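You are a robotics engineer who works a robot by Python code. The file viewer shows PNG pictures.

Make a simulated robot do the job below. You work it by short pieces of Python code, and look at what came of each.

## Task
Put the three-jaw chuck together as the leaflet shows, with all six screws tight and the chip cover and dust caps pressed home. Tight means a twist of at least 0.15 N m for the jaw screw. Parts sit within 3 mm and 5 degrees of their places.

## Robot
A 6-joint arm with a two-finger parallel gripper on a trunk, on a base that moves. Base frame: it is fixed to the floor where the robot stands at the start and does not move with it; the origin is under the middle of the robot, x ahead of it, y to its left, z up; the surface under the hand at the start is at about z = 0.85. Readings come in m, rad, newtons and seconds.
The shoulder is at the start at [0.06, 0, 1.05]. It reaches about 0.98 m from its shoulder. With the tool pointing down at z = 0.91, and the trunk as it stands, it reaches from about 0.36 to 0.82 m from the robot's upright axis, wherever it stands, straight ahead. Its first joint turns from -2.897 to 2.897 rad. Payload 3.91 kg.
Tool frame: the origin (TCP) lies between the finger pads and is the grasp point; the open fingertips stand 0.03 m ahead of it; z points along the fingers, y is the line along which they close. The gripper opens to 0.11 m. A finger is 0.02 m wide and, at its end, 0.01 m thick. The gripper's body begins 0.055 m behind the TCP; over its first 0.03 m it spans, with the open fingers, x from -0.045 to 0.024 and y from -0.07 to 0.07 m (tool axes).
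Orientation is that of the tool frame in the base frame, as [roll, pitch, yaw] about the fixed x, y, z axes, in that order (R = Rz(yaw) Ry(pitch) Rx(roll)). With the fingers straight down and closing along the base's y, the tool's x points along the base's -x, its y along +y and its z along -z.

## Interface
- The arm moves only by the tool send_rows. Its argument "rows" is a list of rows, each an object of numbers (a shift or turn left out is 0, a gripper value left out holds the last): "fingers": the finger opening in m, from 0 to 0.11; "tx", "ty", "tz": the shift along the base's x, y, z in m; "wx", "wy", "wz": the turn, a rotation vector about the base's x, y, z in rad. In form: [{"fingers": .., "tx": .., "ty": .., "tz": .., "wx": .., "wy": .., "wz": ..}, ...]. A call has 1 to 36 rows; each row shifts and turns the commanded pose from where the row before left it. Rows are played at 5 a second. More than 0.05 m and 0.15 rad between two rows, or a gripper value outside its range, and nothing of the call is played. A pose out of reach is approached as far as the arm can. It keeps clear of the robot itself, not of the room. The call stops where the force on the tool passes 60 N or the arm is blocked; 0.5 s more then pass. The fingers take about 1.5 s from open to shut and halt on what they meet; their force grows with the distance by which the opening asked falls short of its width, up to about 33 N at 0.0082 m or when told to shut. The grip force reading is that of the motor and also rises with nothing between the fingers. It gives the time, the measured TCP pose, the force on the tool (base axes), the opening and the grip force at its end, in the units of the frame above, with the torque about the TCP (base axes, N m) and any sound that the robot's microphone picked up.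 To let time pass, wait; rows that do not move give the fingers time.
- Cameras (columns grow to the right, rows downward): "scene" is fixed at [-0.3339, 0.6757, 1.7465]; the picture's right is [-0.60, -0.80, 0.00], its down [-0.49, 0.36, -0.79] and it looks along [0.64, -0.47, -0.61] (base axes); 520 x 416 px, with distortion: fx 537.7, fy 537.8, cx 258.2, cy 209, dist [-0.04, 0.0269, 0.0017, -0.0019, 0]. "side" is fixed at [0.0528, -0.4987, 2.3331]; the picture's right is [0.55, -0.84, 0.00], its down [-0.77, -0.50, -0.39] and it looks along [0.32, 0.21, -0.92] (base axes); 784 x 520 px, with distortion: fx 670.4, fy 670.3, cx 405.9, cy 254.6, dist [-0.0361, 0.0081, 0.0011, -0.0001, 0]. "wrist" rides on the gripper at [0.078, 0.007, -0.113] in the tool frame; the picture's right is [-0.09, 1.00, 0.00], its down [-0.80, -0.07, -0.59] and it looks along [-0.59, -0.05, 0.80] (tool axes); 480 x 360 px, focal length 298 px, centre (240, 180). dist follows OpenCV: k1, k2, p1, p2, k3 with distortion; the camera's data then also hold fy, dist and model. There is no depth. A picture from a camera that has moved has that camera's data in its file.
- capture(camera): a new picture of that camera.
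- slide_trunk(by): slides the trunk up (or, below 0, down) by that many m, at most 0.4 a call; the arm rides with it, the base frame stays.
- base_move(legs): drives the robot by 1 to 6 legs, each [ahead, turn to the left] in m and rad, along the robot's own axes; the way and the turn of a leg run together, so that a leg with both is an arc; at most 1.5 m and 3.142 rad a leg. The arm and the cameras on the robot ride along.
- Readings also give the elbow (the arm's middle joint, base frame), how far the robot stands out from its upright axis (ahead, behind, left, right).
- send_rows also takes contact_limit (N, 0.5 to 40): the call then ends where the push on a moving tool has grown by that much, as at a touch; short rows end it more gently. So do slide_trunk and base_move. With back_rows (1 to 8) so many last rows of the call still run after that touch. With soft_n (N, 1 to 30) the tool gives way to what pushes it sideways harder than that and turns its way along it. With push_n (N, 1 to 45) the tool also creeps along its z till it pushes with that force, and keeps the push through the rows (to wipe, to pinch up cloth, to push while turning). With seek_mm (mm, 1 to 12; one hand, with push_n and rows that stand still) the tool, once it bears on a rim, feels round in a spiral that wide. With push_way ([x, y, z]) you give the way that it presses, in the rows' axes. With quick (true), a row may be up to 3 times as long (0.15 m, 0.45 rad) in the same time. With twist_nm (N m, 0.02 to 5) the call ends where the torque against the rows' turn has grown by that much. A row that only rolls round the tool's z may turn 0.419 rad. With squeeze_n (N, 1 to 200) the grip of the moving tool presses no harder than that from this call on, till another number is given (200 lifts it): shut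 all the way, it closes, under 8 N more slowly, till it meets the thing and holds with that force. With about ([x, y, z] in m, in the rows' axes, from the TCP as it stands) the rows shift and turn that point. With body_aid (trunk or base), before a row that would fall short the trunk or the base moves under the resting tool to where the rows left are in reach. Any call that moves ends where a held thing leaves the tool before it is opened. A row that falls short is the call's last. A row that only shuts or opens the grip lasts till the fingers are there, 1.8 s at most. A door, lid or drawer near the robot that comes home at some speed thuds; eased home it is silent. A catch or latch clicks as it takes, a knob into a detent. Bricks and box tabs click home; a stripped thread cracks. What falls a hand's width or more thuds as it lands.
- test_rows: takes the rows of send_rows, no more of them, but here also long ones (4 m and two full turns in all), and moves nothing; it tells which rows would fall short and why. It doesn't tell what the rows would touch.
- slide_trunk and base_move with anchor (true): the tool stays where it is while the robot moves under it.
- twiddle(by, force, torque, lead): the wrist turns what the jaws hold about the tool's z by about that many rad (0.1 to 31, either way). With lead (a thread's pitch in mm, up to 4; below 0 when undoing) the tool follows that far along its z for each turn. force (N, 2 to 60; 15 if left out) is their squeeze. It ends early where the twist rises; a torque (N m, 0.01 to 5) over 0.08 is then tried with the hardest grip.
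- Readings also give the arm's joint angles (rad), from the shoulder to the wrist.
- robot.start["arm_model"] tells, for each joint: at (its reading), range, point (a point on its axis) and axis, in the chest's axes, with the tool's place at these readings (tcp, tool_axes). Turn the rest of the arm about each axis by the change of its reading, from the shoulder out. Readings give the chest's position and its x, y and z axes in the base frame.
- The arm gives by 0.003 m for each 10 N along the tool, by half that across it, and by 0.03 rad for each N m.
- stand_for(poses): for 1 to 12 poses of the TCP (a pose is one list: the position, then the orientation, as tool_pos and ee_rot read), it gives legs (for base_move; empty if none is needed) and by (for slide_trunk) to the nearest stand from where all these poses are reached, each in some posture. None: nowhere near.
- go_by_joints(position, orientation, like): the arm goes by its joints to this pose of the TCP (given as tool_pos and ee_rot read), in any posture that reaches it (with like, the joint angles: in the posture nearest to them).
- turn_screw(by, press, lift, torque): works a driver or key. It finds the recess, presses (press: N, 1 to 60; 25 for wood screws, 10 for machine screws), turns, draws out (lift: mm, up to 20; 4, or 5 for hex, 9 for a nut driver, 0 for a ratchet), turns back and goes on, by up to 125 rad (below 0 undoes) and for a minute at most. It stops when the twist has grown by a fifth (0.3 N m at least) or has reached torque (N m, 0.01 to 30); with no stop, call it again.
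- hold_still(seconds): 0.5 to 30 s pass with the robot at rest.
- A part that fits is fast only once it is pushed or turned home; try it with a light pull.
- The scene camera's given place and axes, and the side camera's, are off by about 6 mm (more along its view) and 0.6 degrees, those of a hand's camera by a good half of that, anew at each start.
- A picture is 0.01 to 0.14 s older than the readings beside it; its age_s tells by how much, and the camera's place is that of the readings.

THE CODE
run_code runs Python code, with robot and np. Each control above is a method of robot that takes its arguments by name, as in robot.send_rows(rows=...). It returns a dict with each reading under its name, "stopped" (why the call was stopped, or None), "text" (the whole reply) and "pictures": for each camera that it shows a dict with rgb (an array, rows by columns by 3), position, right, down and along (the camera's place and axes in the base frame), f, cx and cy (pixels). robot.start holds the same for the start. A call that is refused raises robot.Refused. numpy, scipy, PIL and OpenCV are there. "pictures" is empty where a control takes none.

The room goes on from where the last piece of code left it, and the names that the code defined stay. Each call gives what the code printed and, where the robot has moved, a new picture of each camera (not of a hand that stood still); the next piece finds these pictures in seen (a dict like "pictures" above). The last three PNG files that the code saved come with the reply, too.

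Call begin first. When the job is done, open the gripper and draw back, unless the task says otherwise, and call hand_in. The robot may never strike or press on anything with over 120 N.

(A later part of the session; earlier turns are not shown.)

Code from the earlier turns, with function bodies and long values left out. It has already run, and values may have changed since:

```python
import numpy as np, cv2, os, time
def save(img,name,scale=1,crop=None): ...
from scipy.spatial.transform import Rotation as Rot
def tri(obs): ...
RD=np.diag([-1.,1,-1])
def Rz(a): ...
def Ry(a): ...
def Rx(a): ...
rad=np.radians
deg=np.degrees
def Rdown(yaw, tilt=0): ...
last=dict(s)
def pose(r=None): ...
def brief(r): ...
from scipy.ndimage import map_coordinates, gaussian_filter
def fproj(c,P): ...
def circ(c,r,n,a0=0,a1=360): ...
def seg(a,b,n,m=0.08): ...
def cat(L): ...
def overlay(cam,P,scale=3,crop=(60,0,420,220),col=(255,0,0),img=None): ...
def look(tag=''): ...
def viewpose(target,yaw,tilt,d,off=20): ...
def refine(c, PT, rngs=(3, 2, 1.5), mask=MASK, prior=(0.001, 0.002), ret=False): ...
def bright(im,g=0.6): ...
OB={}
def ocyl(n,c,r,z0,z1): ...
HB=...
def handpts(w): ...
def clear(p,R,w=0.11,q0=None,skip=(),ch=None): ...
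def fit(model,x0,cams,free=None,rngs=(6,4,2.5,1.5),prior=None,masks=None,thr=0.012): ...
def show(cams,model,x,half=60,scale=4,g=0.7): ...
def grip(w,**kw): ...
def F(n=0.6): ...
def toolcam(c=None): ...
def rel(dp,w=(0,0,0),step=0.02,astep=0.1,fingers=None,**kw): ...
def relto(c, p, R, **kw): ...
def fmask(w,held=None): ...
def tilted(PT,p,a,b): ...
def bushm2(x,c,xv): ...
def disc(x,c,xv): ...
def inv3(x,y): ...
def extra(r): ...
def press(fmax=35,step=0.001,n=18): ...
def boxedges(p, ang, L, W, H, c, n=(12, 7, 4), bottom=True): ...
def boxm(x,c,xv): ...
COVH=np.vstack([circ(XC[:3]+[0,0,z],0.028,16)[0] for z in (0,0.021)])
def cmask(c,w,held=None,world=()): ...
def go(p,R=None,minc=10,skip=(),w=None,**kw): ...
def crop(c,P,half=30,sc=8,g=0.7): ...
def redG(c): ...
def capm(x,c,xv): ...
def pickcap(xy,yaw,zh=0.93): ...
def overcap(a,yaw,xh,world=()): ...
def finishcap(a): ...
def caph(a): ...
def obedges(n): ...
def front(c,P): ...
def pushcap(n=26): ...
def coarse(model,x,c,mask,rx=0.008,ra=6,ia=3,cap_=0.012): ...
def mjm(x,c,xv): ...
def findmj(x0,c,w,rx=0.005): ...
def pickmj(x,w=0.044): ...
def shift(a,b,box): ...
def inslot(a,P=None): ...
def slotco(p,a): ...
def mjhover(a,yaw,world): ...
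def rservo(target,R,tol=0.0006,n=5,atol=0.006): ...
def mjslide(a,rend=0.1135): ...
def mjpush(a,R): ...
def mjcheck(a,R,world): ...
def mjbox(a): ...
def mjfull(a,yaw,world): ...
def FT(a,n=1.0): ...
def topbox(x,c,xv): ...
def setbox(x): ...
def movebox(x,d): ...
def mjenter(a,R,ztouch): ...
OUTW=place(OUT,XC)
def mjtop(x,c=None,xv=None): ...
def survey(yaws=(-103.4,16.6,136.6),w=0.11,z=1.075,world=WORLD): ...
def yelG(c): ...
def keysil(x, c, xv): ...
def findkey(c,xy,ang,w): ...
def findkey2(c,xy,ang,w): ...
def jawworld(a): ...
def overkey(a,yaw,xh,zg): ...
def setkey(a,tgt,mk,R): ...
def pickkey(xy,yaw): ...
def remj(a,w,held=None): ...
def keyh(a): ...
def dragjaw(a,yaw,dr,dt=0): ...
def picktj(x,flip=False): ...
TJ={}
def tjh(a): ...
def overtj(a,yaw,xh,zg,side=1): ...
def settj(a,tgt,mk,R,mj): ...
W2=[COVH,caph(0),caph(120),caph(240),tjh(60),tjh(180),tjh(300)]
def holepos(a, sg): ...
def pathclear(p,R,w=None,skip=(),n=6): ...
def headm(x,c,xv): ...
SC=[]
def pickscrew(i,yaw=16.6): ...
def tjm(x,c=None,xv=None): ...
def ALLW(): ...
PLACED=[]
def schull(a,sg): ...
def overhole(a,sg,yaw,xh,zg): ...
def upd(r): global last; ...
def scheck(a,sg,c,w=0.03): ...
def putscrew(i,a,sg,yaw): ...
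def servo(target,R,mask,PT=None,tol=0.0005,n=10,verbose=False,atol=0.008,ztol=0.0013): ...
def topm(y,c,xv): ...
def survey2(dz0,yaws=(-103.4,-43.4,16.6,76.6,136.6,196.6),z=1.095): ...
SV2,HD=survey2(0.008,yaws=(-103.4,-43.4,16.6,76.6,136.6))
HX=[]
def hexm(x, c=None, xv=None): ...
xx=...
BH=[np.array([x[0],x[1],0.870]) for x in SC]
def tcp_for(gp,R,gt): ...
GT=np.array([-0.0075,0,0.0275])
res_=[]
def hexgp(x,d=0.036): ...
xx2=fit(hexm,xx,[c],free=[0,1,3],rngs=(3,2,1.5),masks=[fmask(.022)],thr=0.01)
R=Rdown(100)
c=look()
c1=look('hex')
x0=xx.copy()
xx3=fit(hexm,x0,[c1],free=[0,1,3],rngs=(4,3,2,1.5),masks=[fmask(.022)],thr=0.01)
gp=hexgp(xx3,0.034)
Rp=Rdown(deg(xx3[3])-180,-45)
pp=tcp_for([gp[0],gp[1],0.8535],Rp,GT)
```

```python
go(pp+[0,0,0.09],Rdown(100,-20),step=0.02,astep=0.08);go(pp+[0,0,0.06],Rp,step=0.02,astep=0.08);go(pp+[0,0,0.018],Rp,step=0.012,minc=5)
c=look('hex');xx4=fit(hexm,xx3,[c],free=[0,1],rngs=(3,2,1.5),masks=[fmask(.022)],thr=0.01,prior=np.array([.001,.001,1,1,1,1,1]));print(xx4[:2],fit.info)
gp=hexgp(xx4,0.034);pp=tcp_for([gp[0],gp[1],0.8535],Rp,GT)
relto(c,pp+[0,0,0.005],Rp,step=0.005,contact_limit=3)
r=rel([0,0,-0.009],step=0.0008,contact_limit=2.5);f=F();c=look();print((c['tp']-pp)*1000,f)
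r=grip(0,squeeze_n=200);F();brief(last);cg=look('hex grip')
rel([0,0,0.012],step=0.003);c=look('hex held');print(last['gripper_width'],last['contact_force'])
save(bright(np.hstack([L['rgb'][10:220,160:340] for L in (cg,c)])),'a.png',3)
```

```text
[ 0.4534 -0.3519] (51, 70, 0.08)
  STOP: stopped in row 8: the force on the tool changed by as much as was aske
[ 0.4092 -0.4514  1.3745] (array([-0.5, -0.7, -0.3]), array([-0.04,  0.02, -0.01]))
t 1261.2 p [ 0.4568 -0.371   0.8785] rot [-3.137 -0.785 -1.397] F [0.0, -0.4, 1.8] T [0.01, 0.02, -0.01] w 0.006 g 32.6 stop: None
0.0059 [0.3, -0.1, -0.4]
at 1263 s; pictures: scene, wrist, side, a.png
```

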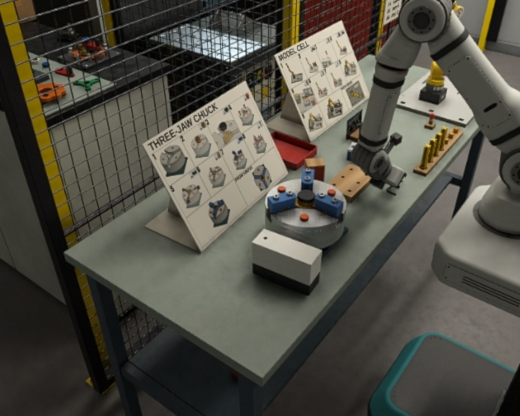

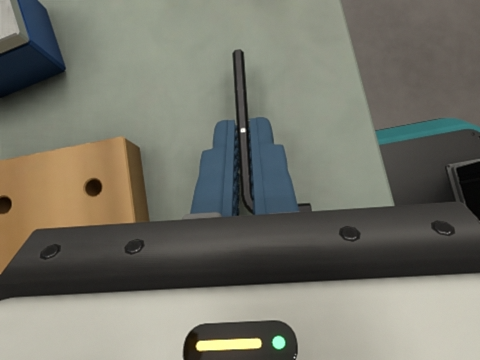

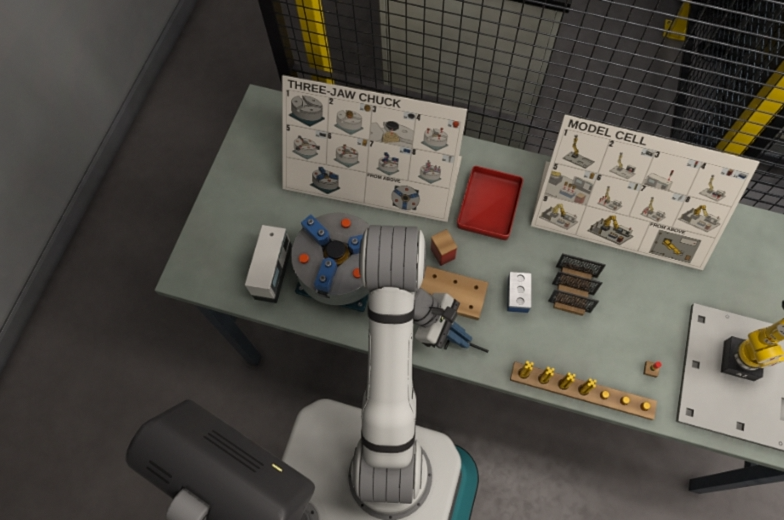

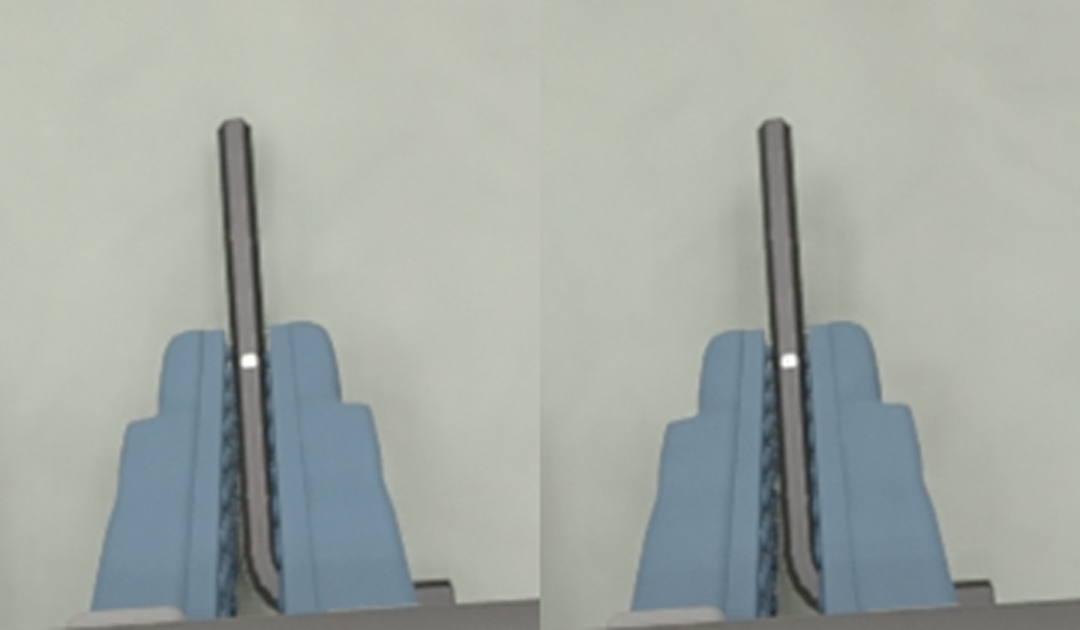

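```python
xg=fit(hexm,xx4,[cg],free=[0,1,3],rngs=(3,2,1.5),masks=[fmask(.004)],thr=0.01);print(xg[:2],deg(xg[3]),fit.info)
dW=Rz(xg[3])@[1,0,0];tipW=xg[:3]+dW*xg[4]
KT=cg['tR'].T@(tipW-cg['tp']);KD=cg['tR'].T@dW;print('tip',KT*1000,'dir',KD, 'short dir',cg['tR'].T@Rz(xg[3])@[0,-1,0])
def Rkey(yaw,KD=KD):
    R=Rdown(yaw,45);d=R@KD;ax=np.cross(d,[0,0,-1]);return Rot.from_rotvec(ax).as_matrix()@R
for i in (0,1,3,4):
    for yaw in (50,65,80,95):
        R=Rkey(yaw);print(i,yaw,clear(BH[i]+[0,0,-0.014]-R@KT,R,0.02,q0=[0,.5,0,1.8,0.8,.8,-2]))
```

```text
[ 0.4547 -0.3529] 279.9176693652194 (27, 70, 0.1)
tip [33.2783 -0.4138 70.6735] dir [0.7079 0.0038 0.7063] short dir [-0.0005  1.     -0.0049]
0 50 ([(2, 'posts', 'hand'), (30, 'posts', 'arm'), (31, 'screws', 'finger')], array([ 0.54,  0.52,  0.  ,  2.51,  1.91,  0.74, -2.99]), 0.0, 0.01)
0 65 ([(-19, 'posts', 'hand'), (22, 'posts', 'arm'), (31, 'screws', 'finger')], array([ 0.58,  0.55,  0.  ,  2.38,  1.51,  0.78, -2.86]), 0.0, 0.14)
0 80 ([(-21, 'posts', 'hand'), (24, 'posts', 'arm'), (31, 'screws', 'finger')], array([ 0.58,  0.6 ,  0.  ,  2.25,  1.19,  0.86, -2.76]), 0.0, 0.24)
0 95 ([(11, 'posts', 'hand'), (31, 'screws', 'finger'), (38, 'posts', 'arm')], array([ 0.56,  0.65,  0.  ,  2.12,  0.94,  0.97, -2.72]), 0.0, 0.29)
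1 50 ([(31, 'screws', 'finger'), (45, 'posts', 'hand'), (51, 'table', 'finger')], array([ 0.39,  0.5 ,  0.  ,  2.57,  2.11,  0.75, -3.06]), 0.0, -0.06)
1 65 ([(7, 'posts', 'hand'), (31, 'screws', 'finger'), (45, 'posts', 'arm')], array([ 0.45,  0.53,  0.  ,  2.45,  1.69,  0.76, -2.93]), 0.0, 0.07)
1 80 ([(-2, 'posts', 'hand'), (31, 'screws', 'finger'), (38, 'posts', 'arm')], array([ 0.47,  0.57,  0.  ,  2.33,  1.33,  0.82, -2.81]), 0.0, 0.19)
1 95 ([(11, 'posts', 'hand'), (31, 'screws', 'finger'), (46, 'posts', 'arm')], array([ 0.46,  0.62,  0.  ,  2.19,  1.05,  0.91, -2.74]), 0.0, 0.26)
3 50 ([(-4, 'posts', 'hand'), (31, 'screws', 'finger'), (36, 'posts', 'arm')], array([ 0.47,  0.56,  0.  ,  2.38,  1.89,  0.7 , -2.87]), 0.0, 0.13)
3 65 ([(-2, 'posts', 'hand'), (31, 'screws', 'finger'), (36, 'posts', 'arm')], array([ 0.51,  0.6 ,  0.  ,  2.26,  1.5 ,  0.77, -2.74]), 0.0, 0.26)
3 80 ([(15, 'posts', 'hand'), (31, 'screws', 'finger'), (44, 'bluebox', 'finger')], array([ 0.52,  0.65,  0.  ,  2.12,  1.18,  0.87, -2.65]), 0.0, 0.35)
3 95 ([(31, 'screws', 'finger'), (38, 'fences', 'hand'), (46, 'bluebox', 'finger')], array([ 0.5 ,  0.7 ,  0.  ,  1.98,  0.94,  1.  , -2.62]), 0.0, 0.38)
4 50 ([(31, 'screws', 'finger'), (35, 'posts', 'hand'), (51, 'table', 'finger')], array([ 0.33,  0.54,  0.  ,  2.44,  2.08,  0.69, -2.94]), 0.0, 0.06)
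4 65 ([(14, 'posts', 'hand'), (31, 'screws', 'finger'), (51, 'table', 'finger')], array([ 0.39,  0.58,  0.  ,  2.32,  1.65,  0.74, -2.8 ]), 0.0, 0.2)
4 80 ([(16, 'posts', 'hand'), (31, 'screws', 'finger'), (44, 'bluebox', 'hand')], array([ 0.41,  0.62,  0.  ,  2.19,  1.3 ,  0.82, -2.69]), 0.0, 0.31)
4 95 ([(31, 'screws', 'finger'), (31, 'bluebox', 'hand'), (48, 'redbox', 'finger')], array([ 0.41,  0.68,  0.  ,  2.05,  1.03,  0.94, -2.63]), 0.0, 0.37)
at 1263 s; pictures: none, as the robot has not moved
```

```python
rel([0,0,0.05],step=0.012)
go([0.48,-0.36,1.0],Rdown(95,-20),step=0.02,astep=0.07);go([0.53,-0.33,1.02],Rdown(90,10),step=0.02,astep=0.07)
Rk=Rkey(84);go(BH[4]+[0,0,0.05]-Rk@KT,Rk,step=0.02,astep=0.07)
ca=look('key up');print('slip',shift(cg,ca,(228,42,250,64)))
go(BH[4]+[0,0,0.012]-Rk@KT,Rk,step=0.012);cb=look('key up')
def blockm(x,c=None,xv=None):
    l=[circ([a*0.025,b*0.05,0],x[4],16) for a in (-1,1) for b in (-1,0,1)]
    P,T=cat(l);M=Rz(x[3]);return P@M.T+x[:3],T@M.T
KEYH=np.array([KT+[dx,dy,0]-KD*t for t in (0,0.09) for dx in (-.004,.004) for dy in (-.004,.004)])
xbk=fit(blockm,[0.5457,-0.301,0.8695,rad(16.6),0.0046],[c1,ca,cb],rngs=(3,2,1.5),masks=[fmask(.022)]+[fmask(.006,KEYH)]*2,thr=0.01);print(xbk*1000,deg(xbk[3]),fit.info)
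save(np.hstack([overlay(c,np.vstack([blockm(xbk)[0],(c['tp']+c['tR']@KT)[None]]),3,(140,0,340,150)) for c in (ca,cb)]),'a.png')
```

```text
slip [0.0904 0.2622]
[ 546.0351 -301.3813  872.287   299.8677    4.3251] 17.18115554220581 (123, 288, 0.36)
at 1273 s; pictures: scene, wrist, side, a.png
```

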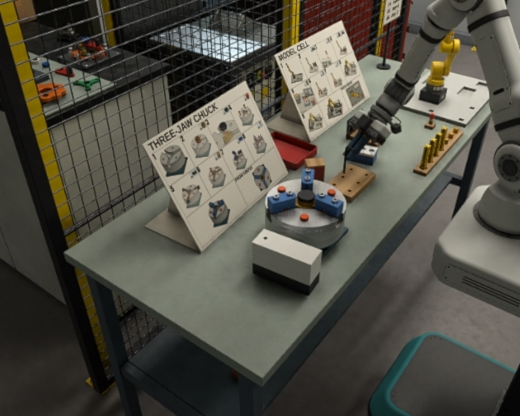

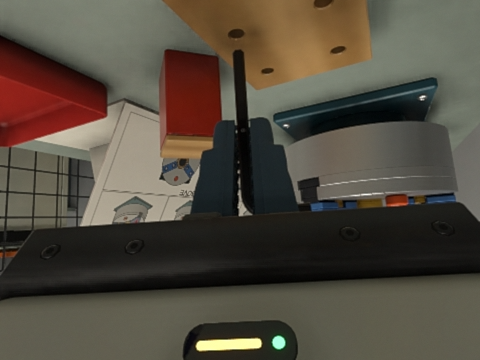

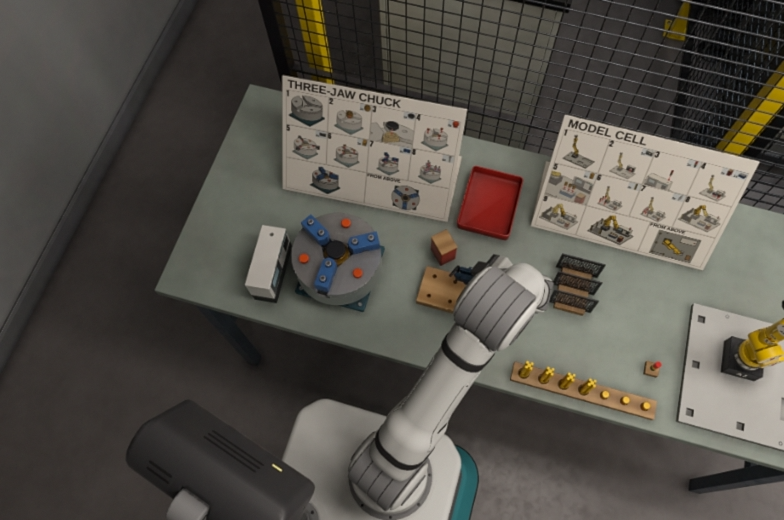

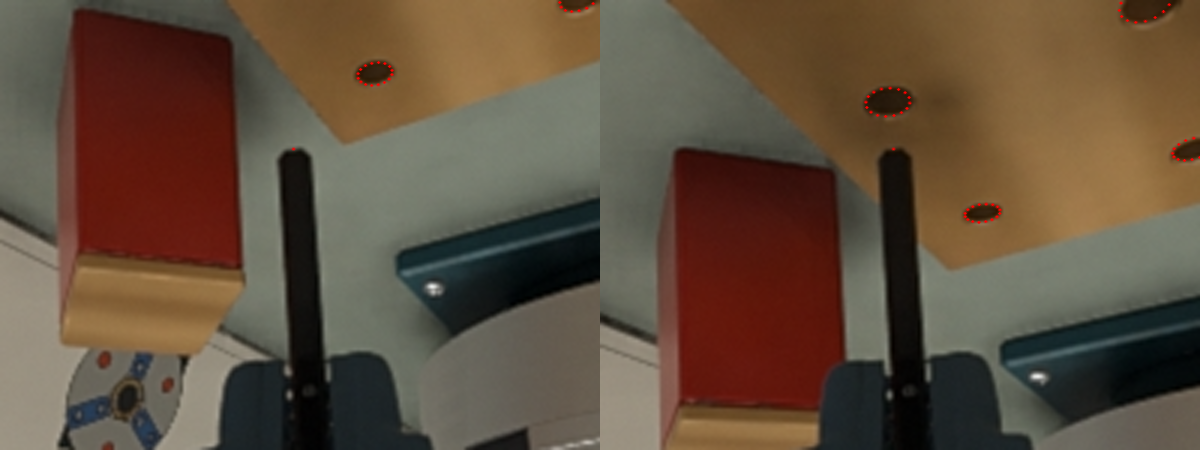

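```python
KT=KT-KD*0.0019;xbk[3]=rad(16.8)
H4=xbk[:3]+Rz(xbk[3])@[0.025,0,0];print(H4)
mkk=fmask(.006,KEYH);tg=H4+[0,0,0.005]-Rk@KT
c=servo(tg,Rk,mkk,blockm(xbk),tol=0.0005,atol=0.01)
r=rel([0,0,-0.026],step=0.001,contact_limit=2.5);f=F();c=look();print('tip z',(c['tp']+c['tR']@KT),f)
```

```text
[ 0.57   -0.2942  0.8723]
 servo 1 [0.13 0.28 0.7 ] [ 0.33 -0.   -0.01] corr [ 1.1 -0.3 -0.9] 48 0.17
  STOP: stopped in row 25: the force on the tool changed by as much as was ask
tip z [ 0.5702 -0.2944  0.8549] (array([-0.1,  0.5,  0.9]), array([0.05, 0.  , 0.  ]))
at 1281 s; pictures: scene, wrist, side
```

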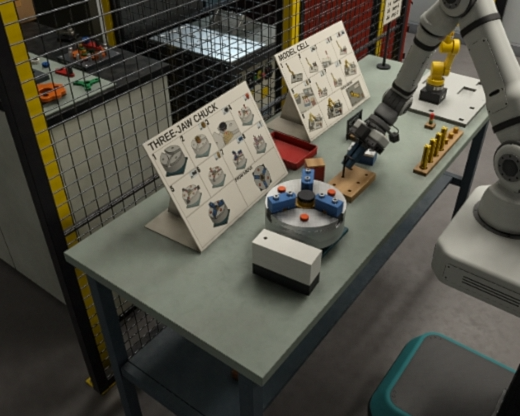

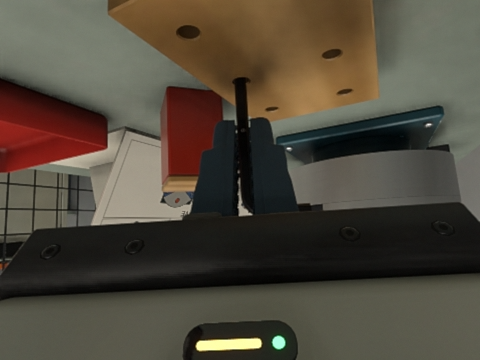

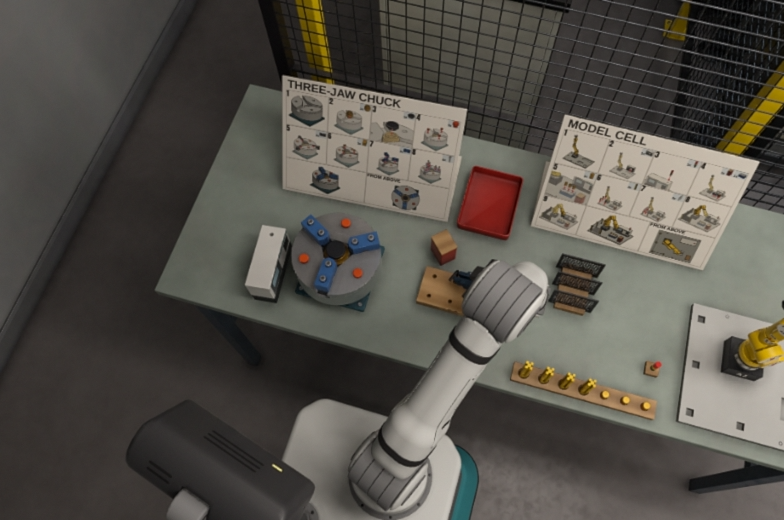

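```python
grip(0.018);F(0.5);grip(0.034);F(0.5)
rel(-pose()[1][:,2]*0.05,step=0.008);rel([0,0,0.02]);u1=look('key stand')
ocyl('hexkey',H4,0.006,0.87,0.95)
go(pose()[0]+[0,0,0.03],step=0.02)
R=Rdown(84,20);p,_=viewpose(H4+[0,0,0.04],84,20,0.225);print(p);go([p[0],p[1],max(p[2],1.0)],R,astep=0.08,fingers=0.06);grip(0.06);u2=look('key stand')
R=Rdown(150,15);p,_=viewpose(H4+[0,0,0.04],150,15,0.225);go([p[0],p[1],max(p[2],1.0)],R,astep=0.08);u3=look('key stand')
save(bright(np.hstack([L['rgb'][0:220,160:340] for L in (u1,u2,u3)])),'a.png',2.6)
```

```text
[ 0.571  -0.3299  1.0036]
at 1294 s; pictures: scene, wrist, side, a.png
```

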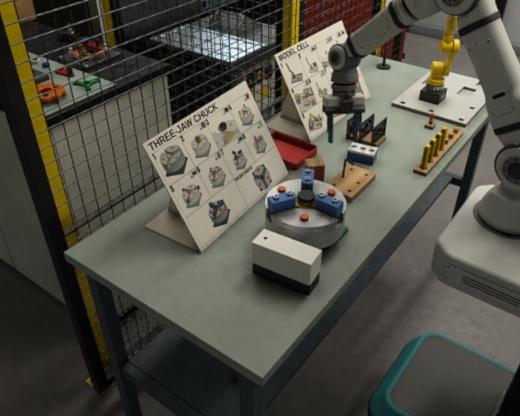

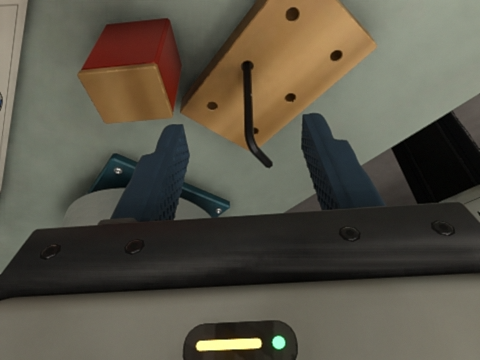

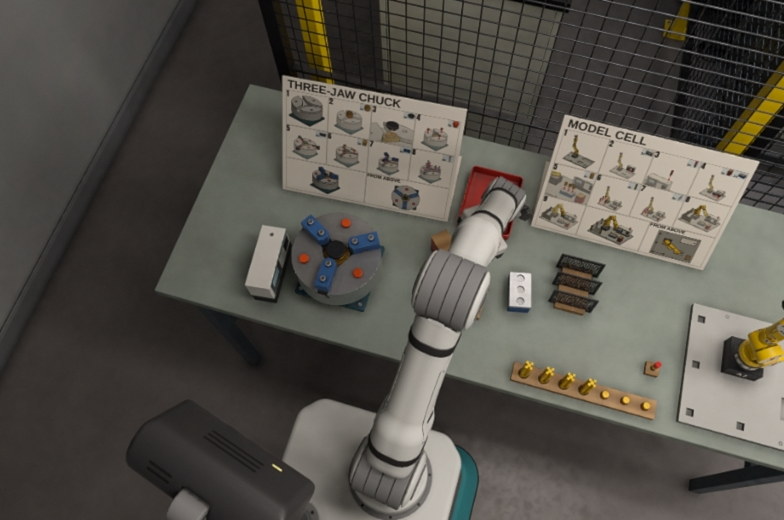

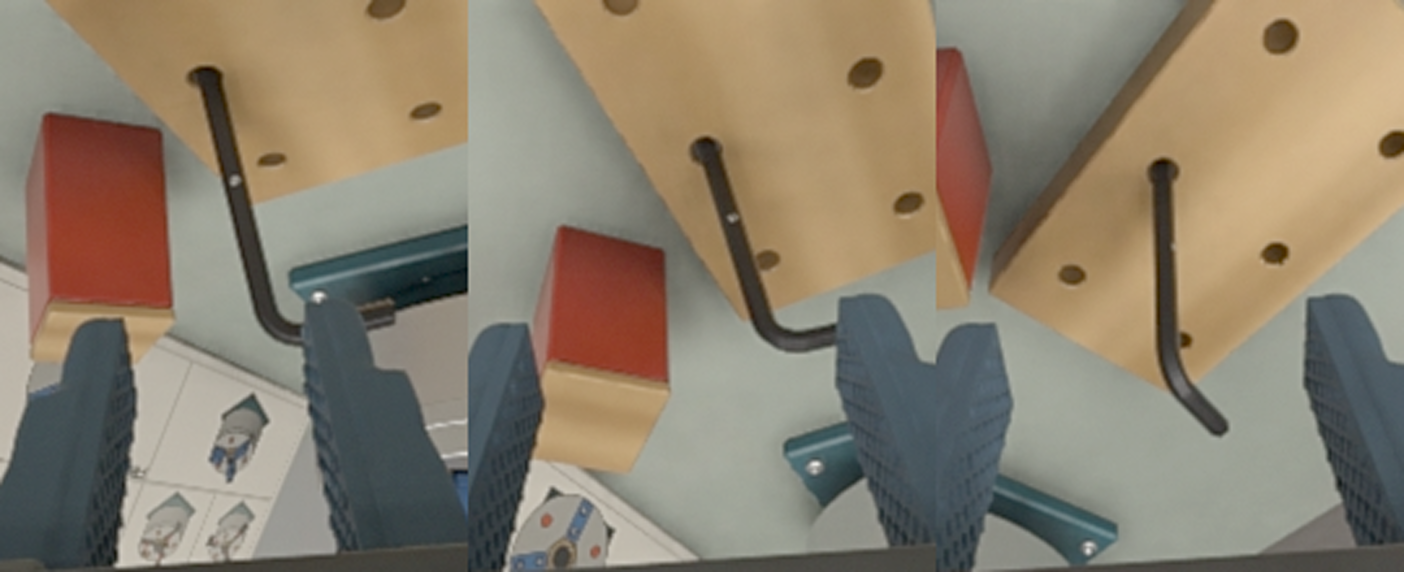

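```python
LL,LS,RB=0.0912,0.0320,0.009
def keyframe(x): return Rz(x[3])@Ry(x[4])@Rx(x[5])   # x along the short leg, z up the long leg
def keyline(x,n=(30,8,8)):
    a=np.linspace(0.1,np.pi/2-.1,n[1])
    P=np.vstack([np.c_[np.zeros((n[0],2)),np.linspace(-LL+0.002,-RB,n[0])],np.c_[RB-RB*np.cos(a),0*a,-RB+RB*np.sin(a)],np.c_[np.linspace(RB,LS-.002,n[2]),np.zeros((n[2],2))]])
    T=np.vstack([np.tile([0,0,1.],(n[0],1)),np.c_[np.sin(a),0*a,np.cos(a)],np.tile([1.,0,0],(n[2],1))]);M=keyframe(x);return P@M.T+x[:3],T@M.T
def keytube(x,c,xv,zmin=0.876):
    P,T=keyline(x);k=keyline(xv)[0][:,2]>zmin;P,T=P[k],T[k];N=np.cross(T,P-c['position']);N/=np.linalg.norm(N,axis=1,keepdims=True)
    return np.vstack([P+N*0.0032,P-N*0.0032]),np.vstack([T,T])
U=[refine(c,blockm(xbk),mask=fmask(w),prior=(.0007,.0015)) for c,w in ((u1,.034),(u2,.06),(u3,.06))]
def uu(i,x,y): return (160+(x-468*i+.5)/2.6-.5,(y+.5)/2.6-.5)
Pl,e=tri([(U[0],*uu(0,234,181)),(U[1],*uu(1,733,217))]);Ps,e2=tri([(U[0],*uu(0,392,313)),(U[2],*uu(2,1222,430))]);print(Pl,e,Ps,e2)
x0=np.array([H4[0]-0.0105,H4[1]+0.001,0.945,rad(174),rad(7),0])
xs=fit(keytube,x0,U,rngs=(6,4,3,2,1.5),masks=[fmask(.034),fmask(.06),fmask(.06)],prior=np.array([.005,.005,.003,.1,.1,.1]));print(xs[:3],deg(xs[3:]),fit.info,'tip',xs[:3]-keyframe(xs)[:,2]*LL)
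save(np.hstack([overlay(c,keytube(xs,c,xs)[0],3,(190,10,330,190)) for c in U]),'a.png')
```

```text
[ 0.5638 -0.293   0.9035] [0.00029793759955767463, 0.0002979375995577794] [ 0.5256 -0.2827  0.942 ] [0.00034944174393561215, 0.00034944174393580275]
[ 0.5577 -0.2919  0.9478] [176.4126   8.1909  -1.0577] (150, 240, 0.27) tip [ 0.5708 -0.291   0.8576]
at 1294 s; pictures: a.png
```

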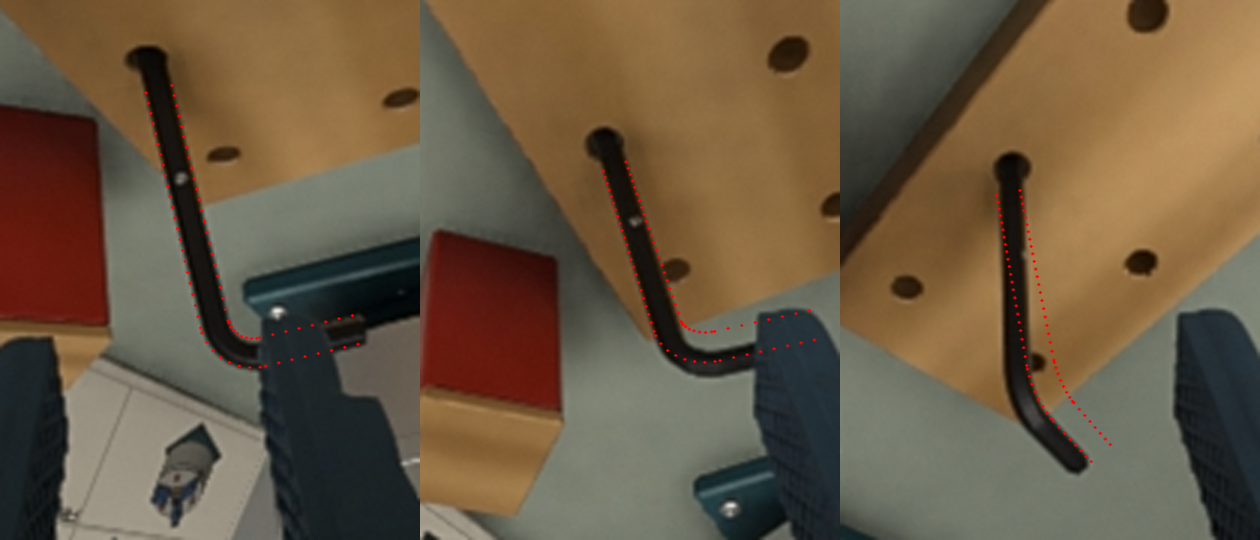

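```python
best=None
for b in (-4,-2,2,4):
    x0=np.array([0.5567,-0.2875,0.9455,rad(172),rad(8.5),rad(b)])
    xs_=fit(keytube,x0,U,rngs=(3,3,2,1.5),masks=[fmask(.034),fmask(.06),fmask(.06)],prior=np.array([.005,.005,.003,.1,.1,.1]));print(xs_[:3],deg(xs_[3:]),fit.info)
    if best is None or fit.info[0]>best[0]: best=(fit.info[0],xs_)
xs=best[1];print('tip',xs[:3]-keyframe(xs)[:,2]*LL)
save(np.hstack([overlay(c,keytube(xs,c,xs)[0],3,(190,10,330,190)) for c in U]),'a.png')
```

```text
[ 0.5576 -0.2844  0.9463] [175.4767   9.0292   5.8666] (205, 234, 0.29)
[ 0.5576 -0.2844  0.9463] [175.4823   9.0316   5.8588] (205, 234, 0.28)
[ 0.5576 -0.2844  0.9463] [175.4922   9.0338   5.8763] (204, 234, 0.28)
[ 0.5576 -0.2844  0.9463] [175.4943   9.0323   5.882 ] (204, 234, 0.28)
tip [ 0.5711 -0.2948  0.8567]
at 1294 s; pictures: a.png
```

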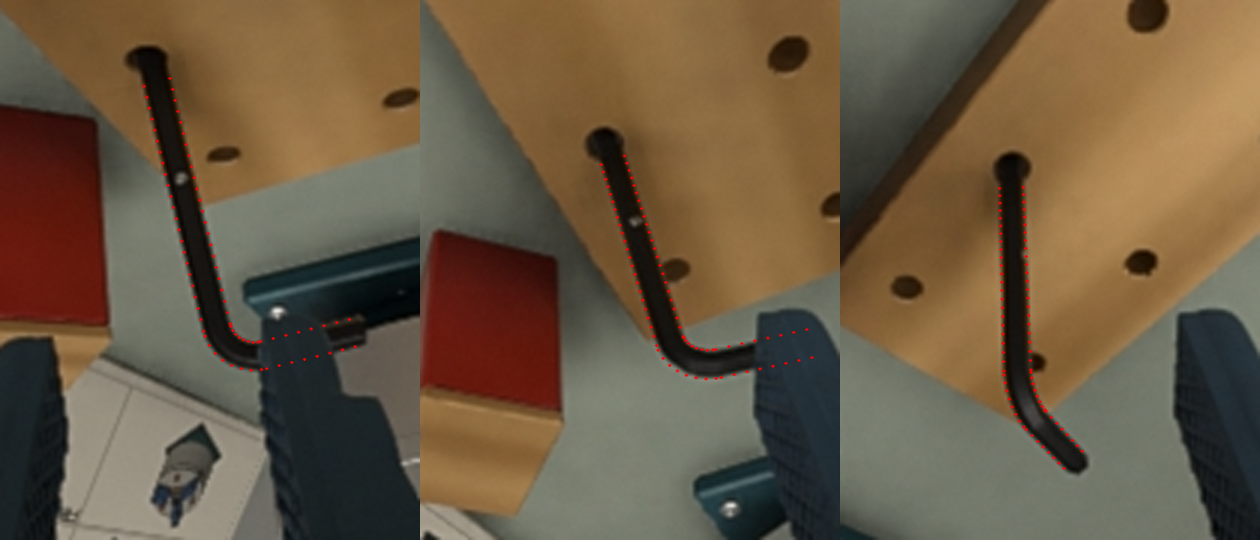

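```python
Rg=keyframe(xs)@RD;ZC=-0.008;pg=xs[:3]-Rg[:,2]*ZC
print(clear(pg,Rg,0.026,skip=('hexkey',)),clear(pg-Rg[:,2]*0.055,Rg,0.026))
grip(0.026)
go(pg-Rg[:,2]*0.075,Rg,step=0.015,astep=0.08,minc=3);go(pg-Rg[:,2]*0.05,Rg,step=0.01,minc=2)
PTk=cat([blockm(xbk)])
c=servo(pg-Rg[:,2]*0.05,Rg,fmask(0.026),PTk,tol=0.0006,atol=0.006)
save(overlay(c,keytube(xs,c,xs)[0],4,(190,40,310,200)),'a.png')
r=rel(Rg[:,2]*0.05,step=0.004,contact_limit=3);assert not r['stopped']
c=rservo(pg,Rg,tol=0.0007,n=3)
save(overlay(c,keytube(xs,c,xs)[0],4,(190,60,310,220)),'b.png')
```

```text
([(34, 'redbox', 'finger'), (35, 'screws', 'finger'), (55, 'table', 'finger')], array([-0.06,  0.48,  0.  ,  2.15, -0.39,  0.43, -2.36]), 0.0, 0.41) ([(16, 'hexkey', 'finger'), (58, 'redbox', 'finger'), (86, 'tj300', 'hand')], array([-0.08,  0.36,  0.  ,  2.15, -0.31,  0.56, -2.43]), 0.0, 0.42)
 servo 1 [-0.42  0.22 -1.03] [ 0.32 -0.15  0.27] corr [ 0.6 -1.4 -0.6] 70 0.24
 rservo 1 [-0.4 -0.4  0.2] [-0.06  0.08 -0.15]
at 1304 s; pictures: scene, wrist, side, a.png, b.png
```

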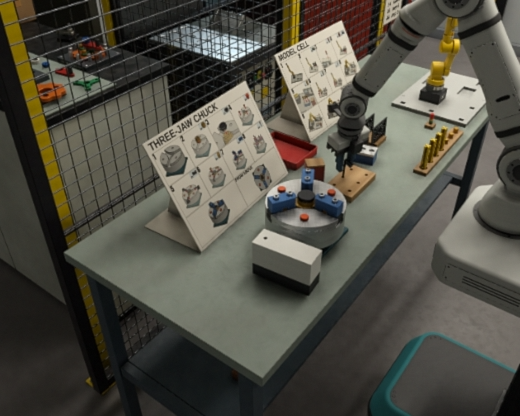

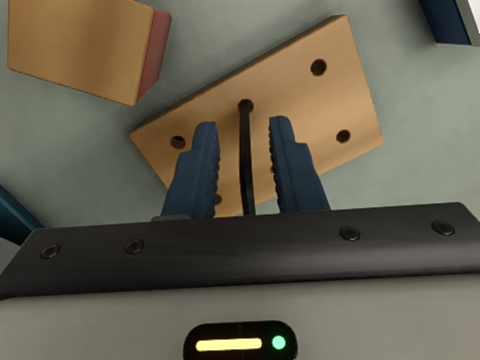

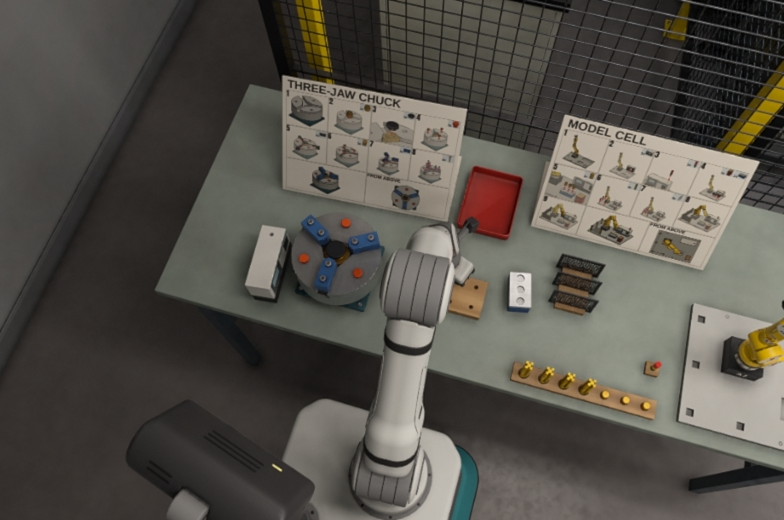

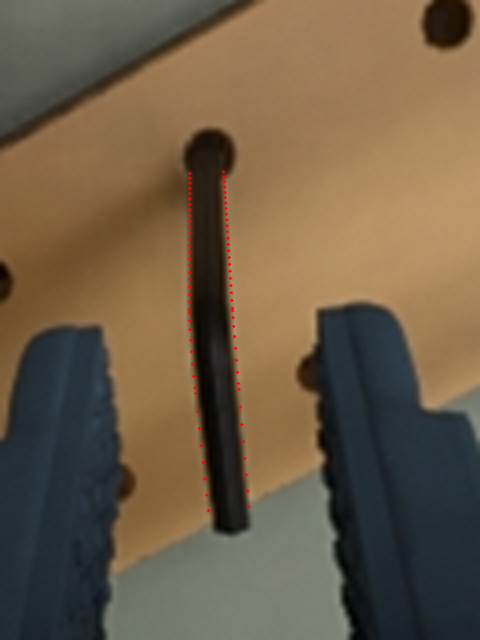

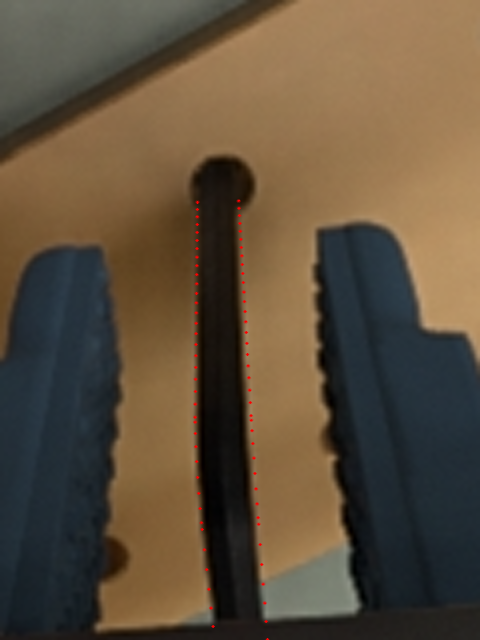

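```python
grip(0.012);grip(0,squeeze_n=200);F();brief(last)
r=rel(-Rg[:,2]*0.028,step=0.003,contact_limit=5);assert not r['stopped']
rel([0,0,0.015]);R=Rdown(106.6);pt=xbk[:3]+Rz(xbk[3])@[0,-0.025,0]
go([pt[0],pt[1],0.985],R,step=0.012,astep=0.08,skip=('hexkey',));OB.pop('hexkey');k1=look('key held')
rel([0,0,-0.024],step=0.006,contact_limit=3);r=rel([0,0,-0.016],step=0.001,contact_limit=2.5);f=F();c=look();print(f,c['tp'],'tip z',c['tp'][2]-xbk[2]);ZK=c['tp'][2]-xbk[2]
rel([0,0,0.02],step=0.005);k2=look('key held')
h=toolcam(k2);k=dict(h);k['rgb']=bright(k2['rgb'])
P=np.vstack([circ([0,0,ZK],0.0033,14)[0],np.c_[np.zeros((10,2)),np.linspace(0,ZK,10)]])
save(np.hstack([overlay(k,P,10,(220,85,265,145)),cv2.resize(k['rgb'][85:145,220:265],None,fx=10,fy=10,interpolation=cv2.INTER_CUBIC)]),'a.png')
```

```text
t 1306.2 p [ 0.5579 -0.2849  0.9374] rot [ 3.04  -0.157 -0.078] F [0.2, -0.4, 1.3] T [-0.01, 0.0, -0.02] w 0.0054 g 33.4 stop: None
  STOP: stopped in row 7: the force on the tool changed by as much as was aske
(array([0.5, 0.4, 1.1]), array([ 0.03, -0.02, -0.01])) [ 0.5535 -0.3267  0.9569] tip z 0.08459182347587568
at 1319 s; pictures: scene, wrist, side, a.png
```

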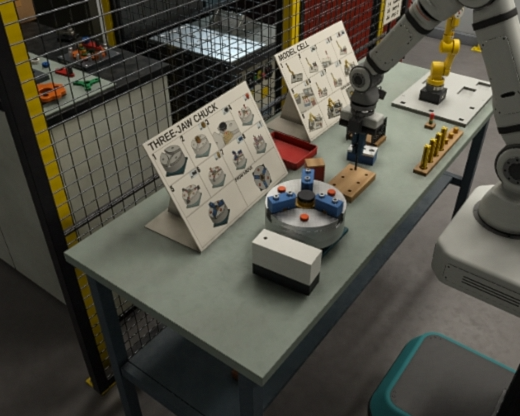

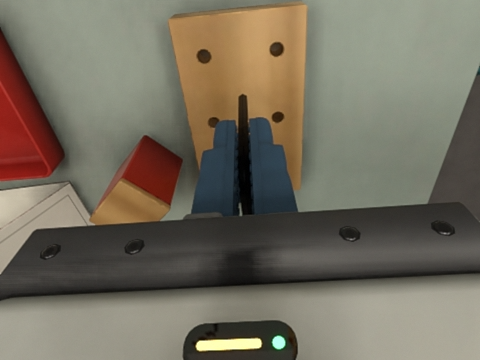

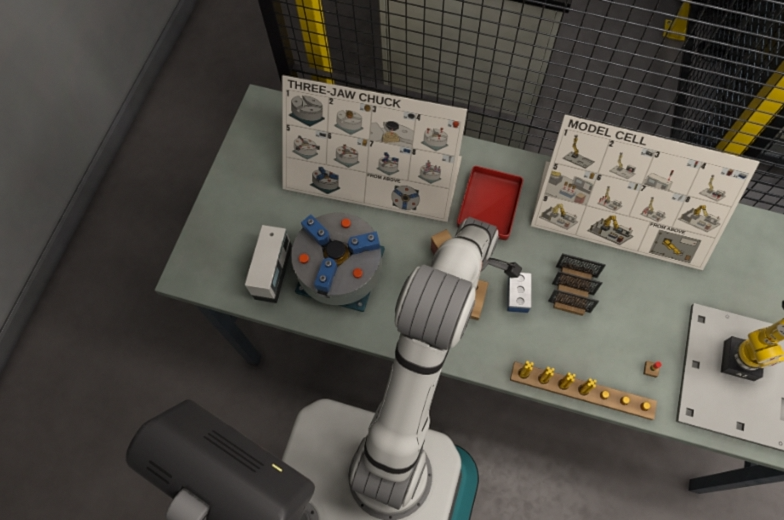

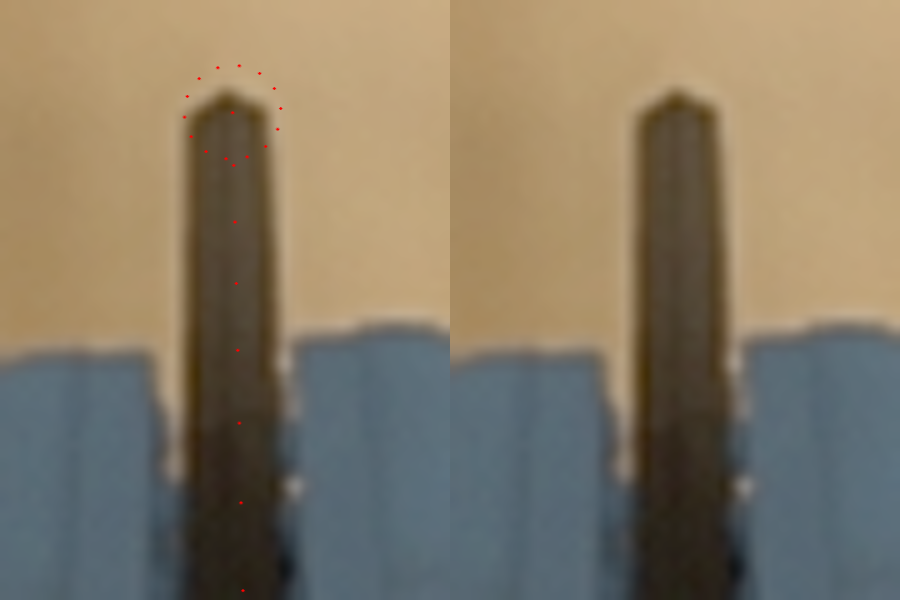

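```python
KTIP=np.array([-0.0013,-0.0003,ZK])
KH=np.array([[dx,dy,z] for z in (-0.01,ZK) for dx in (-.006,.004) for dy in (-.004,.004)])
def overscrew(a,sg,yaw,ztop,gap=0.005):
    R=Rdown(yaw);H=HD[a,sg].copy();H[2]=ztop;tgt=H+[0,0,gap]-R@KTIP
    go([*pose()[0][:2],max(pose()[0][2],1.105)],step=0.02);go([tgt[0],tgt[1],1.105],R,astep=0.13);go(tgt,R,step=0.008);c=look()
    mk=cmask(c,0.006,KH,[COVH]+[schull(*p) for p in PLACED])
    PT=ALLW();m2=cmask(c,0.006,None,W2);uv=np.round(fproj(c,OUTW[0])).astype(int).clip(0,[479,359]);keep=np.r_[m2[uv[:,1],uv[:,0]]>0,np.ones(len(PT[0])-len(OUTW[0]),bool)]
    PT=(PT[0][keep],PT[1][keep]);c=servo(tgt,R,mk,PT,tol=0.0005);return c,tgt,mk,PT
go([0.55,-0.31,1.105],step=0.03)
c,tgt,mk,PT=overscrew(300,1,76.6,1.0012)
save(overlay(c,PT[0],4,(170,40,330,160)),'a.png')
r=upd(robot.turn_screw(by=15,press=10,lift=5,torque=0.25));print(r['text'])
```

```text
servo 3 [-0.21 -0.44 -0.59] [-0.05 -0.21 -0.07] corr [0.1 0.1 0.4] 182 0.18
t: 1383.1
tool_pos: [0.5106, -0.1022, 1.0861]
ee_rot: [-3.138, -0.007, 1.445]
contact_force: [-0.5, 0.7, -1.1]
wrist_torque: [0.01, 0.02, -0.02]
gripper_width: 0.0054
grasp_force: 32.9
joint angles: [-0.377, 0.344, 0.0, 1.84, 0.009, 0.956, 2.358]
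elbow: [0.2556, -0.3034, 1.4728]
trunk travel left (down, up): [-0.533, 0.077]
robot x, y, heading: [0.0636, -0.4297, 0.29]
stands out: [0.582, 0.26, 0.278, 0.263]
chest position: [0.0656, -0.4265, 1.1088]
chest axes: [[0.9587, 0.2845, -0.0004], [-0.2845, 0.9587, -0.0002], [0.0003, 0.0003, 1.0]]
stops so far: 1, the hardest at 74 N
turned: 1.065
at 1383 s; pictures: scene, wrist, side, a.png
```

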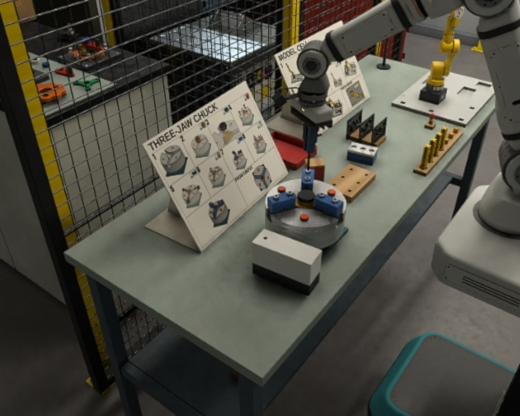

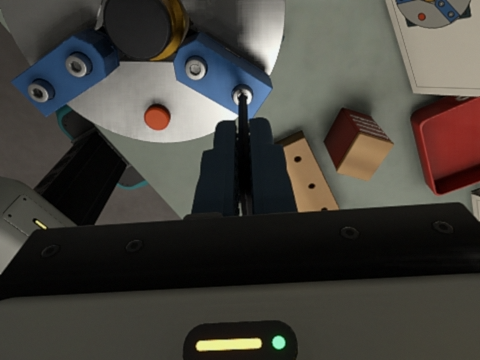

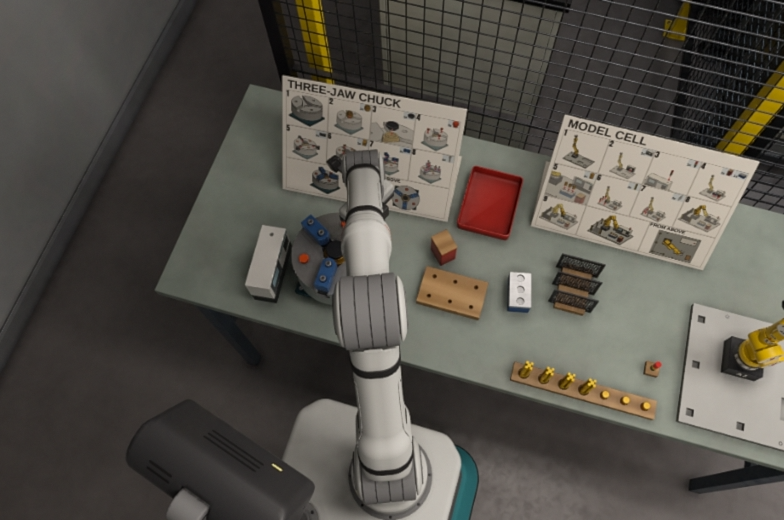

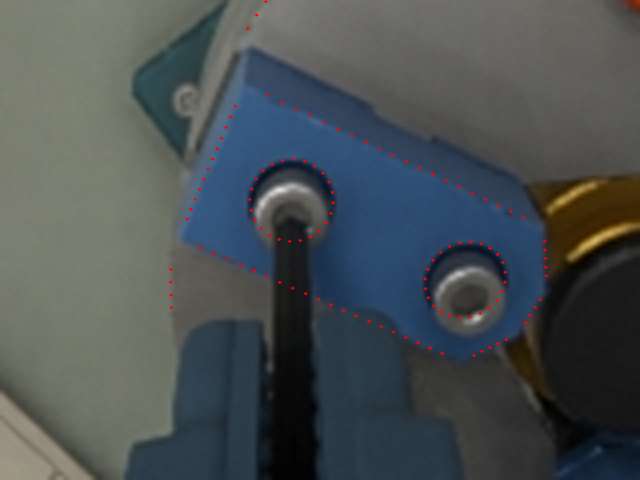

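```python
c=look();c=refine(c,PT,mask=cmask(c,0.006,KH,[COVH]+[schull(*p) for p in PLACED]));print(c['d']*1000,c['n'],c['rms'])
tip=c['tp']+c['tR']@KTIP;print('tip-head',(tip-HD[300,1])*1000,'lean',deg(np.cross(c['tR'][:,2],[0,0,-1])))
save(np.hstack([cv2.resize(bright(L['rgb'][75:145,215:275],.55),None,fx=8,fy=8,interpolation=cv2.INTER_CUBIC) for L in (k2,c)]),'a.png')
```

```text
[ 1.1629 -0.8775 -0.0255 -1.3403 -0.949  -1.1332] 167 0.2223602560825116
tip-head [-0.0845 -0.4709  0.3969] lean [-0.3436 -0.0302 -0.    ]
at 1384 s; pictures: scene, wrist, side, a.png
```

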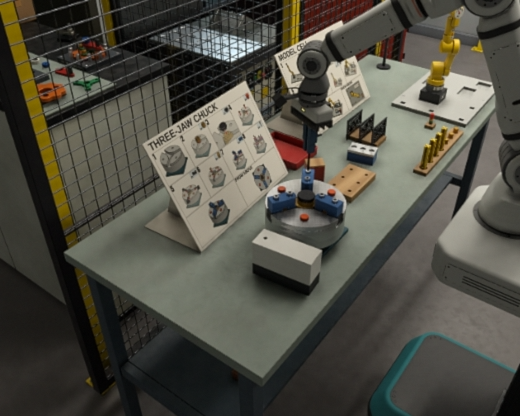

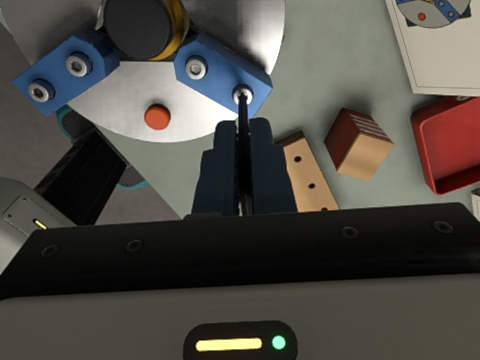

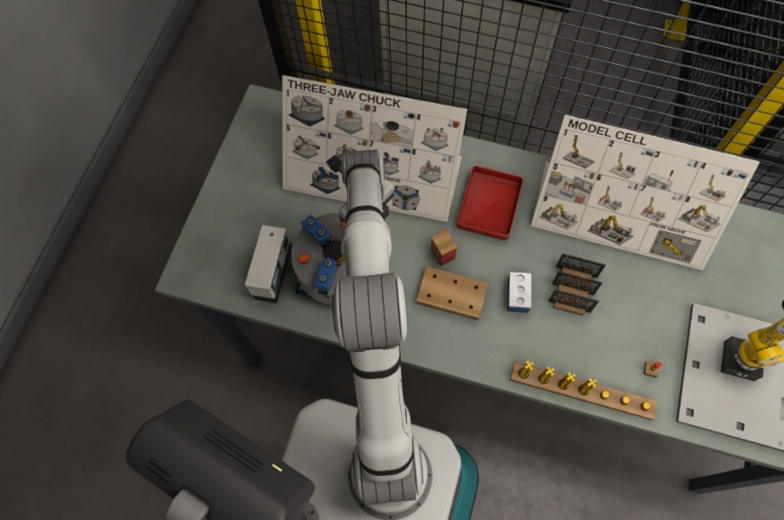

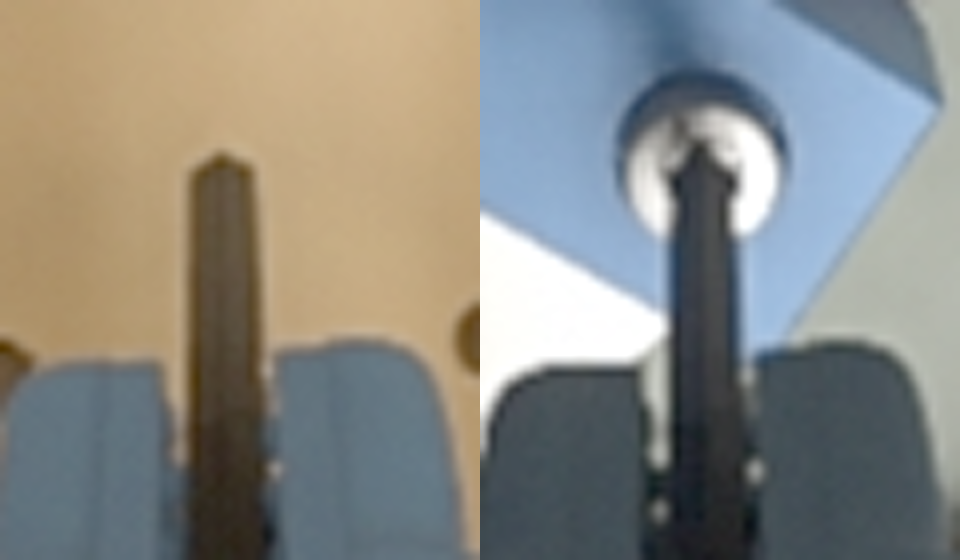

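```python
def headz(a,yaws,which=(1,-1),z=1.115,dzs=None):
    L=[];m=(HD[a,1]+HD[a,-1])/2
    go([*pose()[0][:2],z],step=0.01)
    for yaw in yaws:
        p=m+Rz(rad(yaw))@[0.0,0.05,0]*0+Rz(rad(yaw))@[0.022,0,0];go([p[0],p[1],z],Rdown(yaw),astep=0.15);c=look('headz')
        mk=cmask(c,0.006,KH,[COVH]+[schull(*p) for p in PLACED]);c=refine(c,ALLW(),mask=mk);L.append(c)
    outs=[];res={};mk=fmask(0.006,KH)
    for sg in which:
        H=HD[a,sg].copy();sc=[]
        for zz in np.arange(0.988,1.004,0.00025):
            s_=0
            for c in L:
                gy,gx=np.gradient(c['G'].mean(2));P,T=topm(np.r_[H[:2],zz],c,None);q=fproj(c,P);t=fproj(c,P+T*1e-4)-q;t/=np.linalg.norm(t,axis=1,keepdims=True);qq=[q[:,1],q[:,0]]
                s_+=(np.minimum(abs(-map_coordinates(gx,qq,order=1)*t[:,1]+map_coordinates(gy,qq,order=1)*t[:,0]),0.08)*map_coordinates(mk,qq,order=0)).sum()
            sc.append((s_,zz))
        y=fit(topm,np.r_[H[:2],max(sc)[1]],L,rngs=(1.5,1.2),masks=[mk]*len(L));res[sg]=y
        print(' head',a,sg,'z',round(y[2],4),'above jaw',round((y[2]-TJ[a][2])*1000,1),'dxy',np.round((y-H)[:2]*1000,1),fit.info);outs.append(show(L,topm,y,17,6))
    save(np.vstack(outs),'a.png');return res
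hz=headz(300,(-97,-20,60,136))
```

```text
head 300 1 z 1.0012 above jaw 7.5 dxy [-0.4  0.1] (147, 160, 0.23)
 head 300 -1 z 1.0016 above jaw 8.0 dxy [ 0. -0.] (150, 160, 0.26)
at 1394 s; pictures: scene, wrist, side, a.png
```

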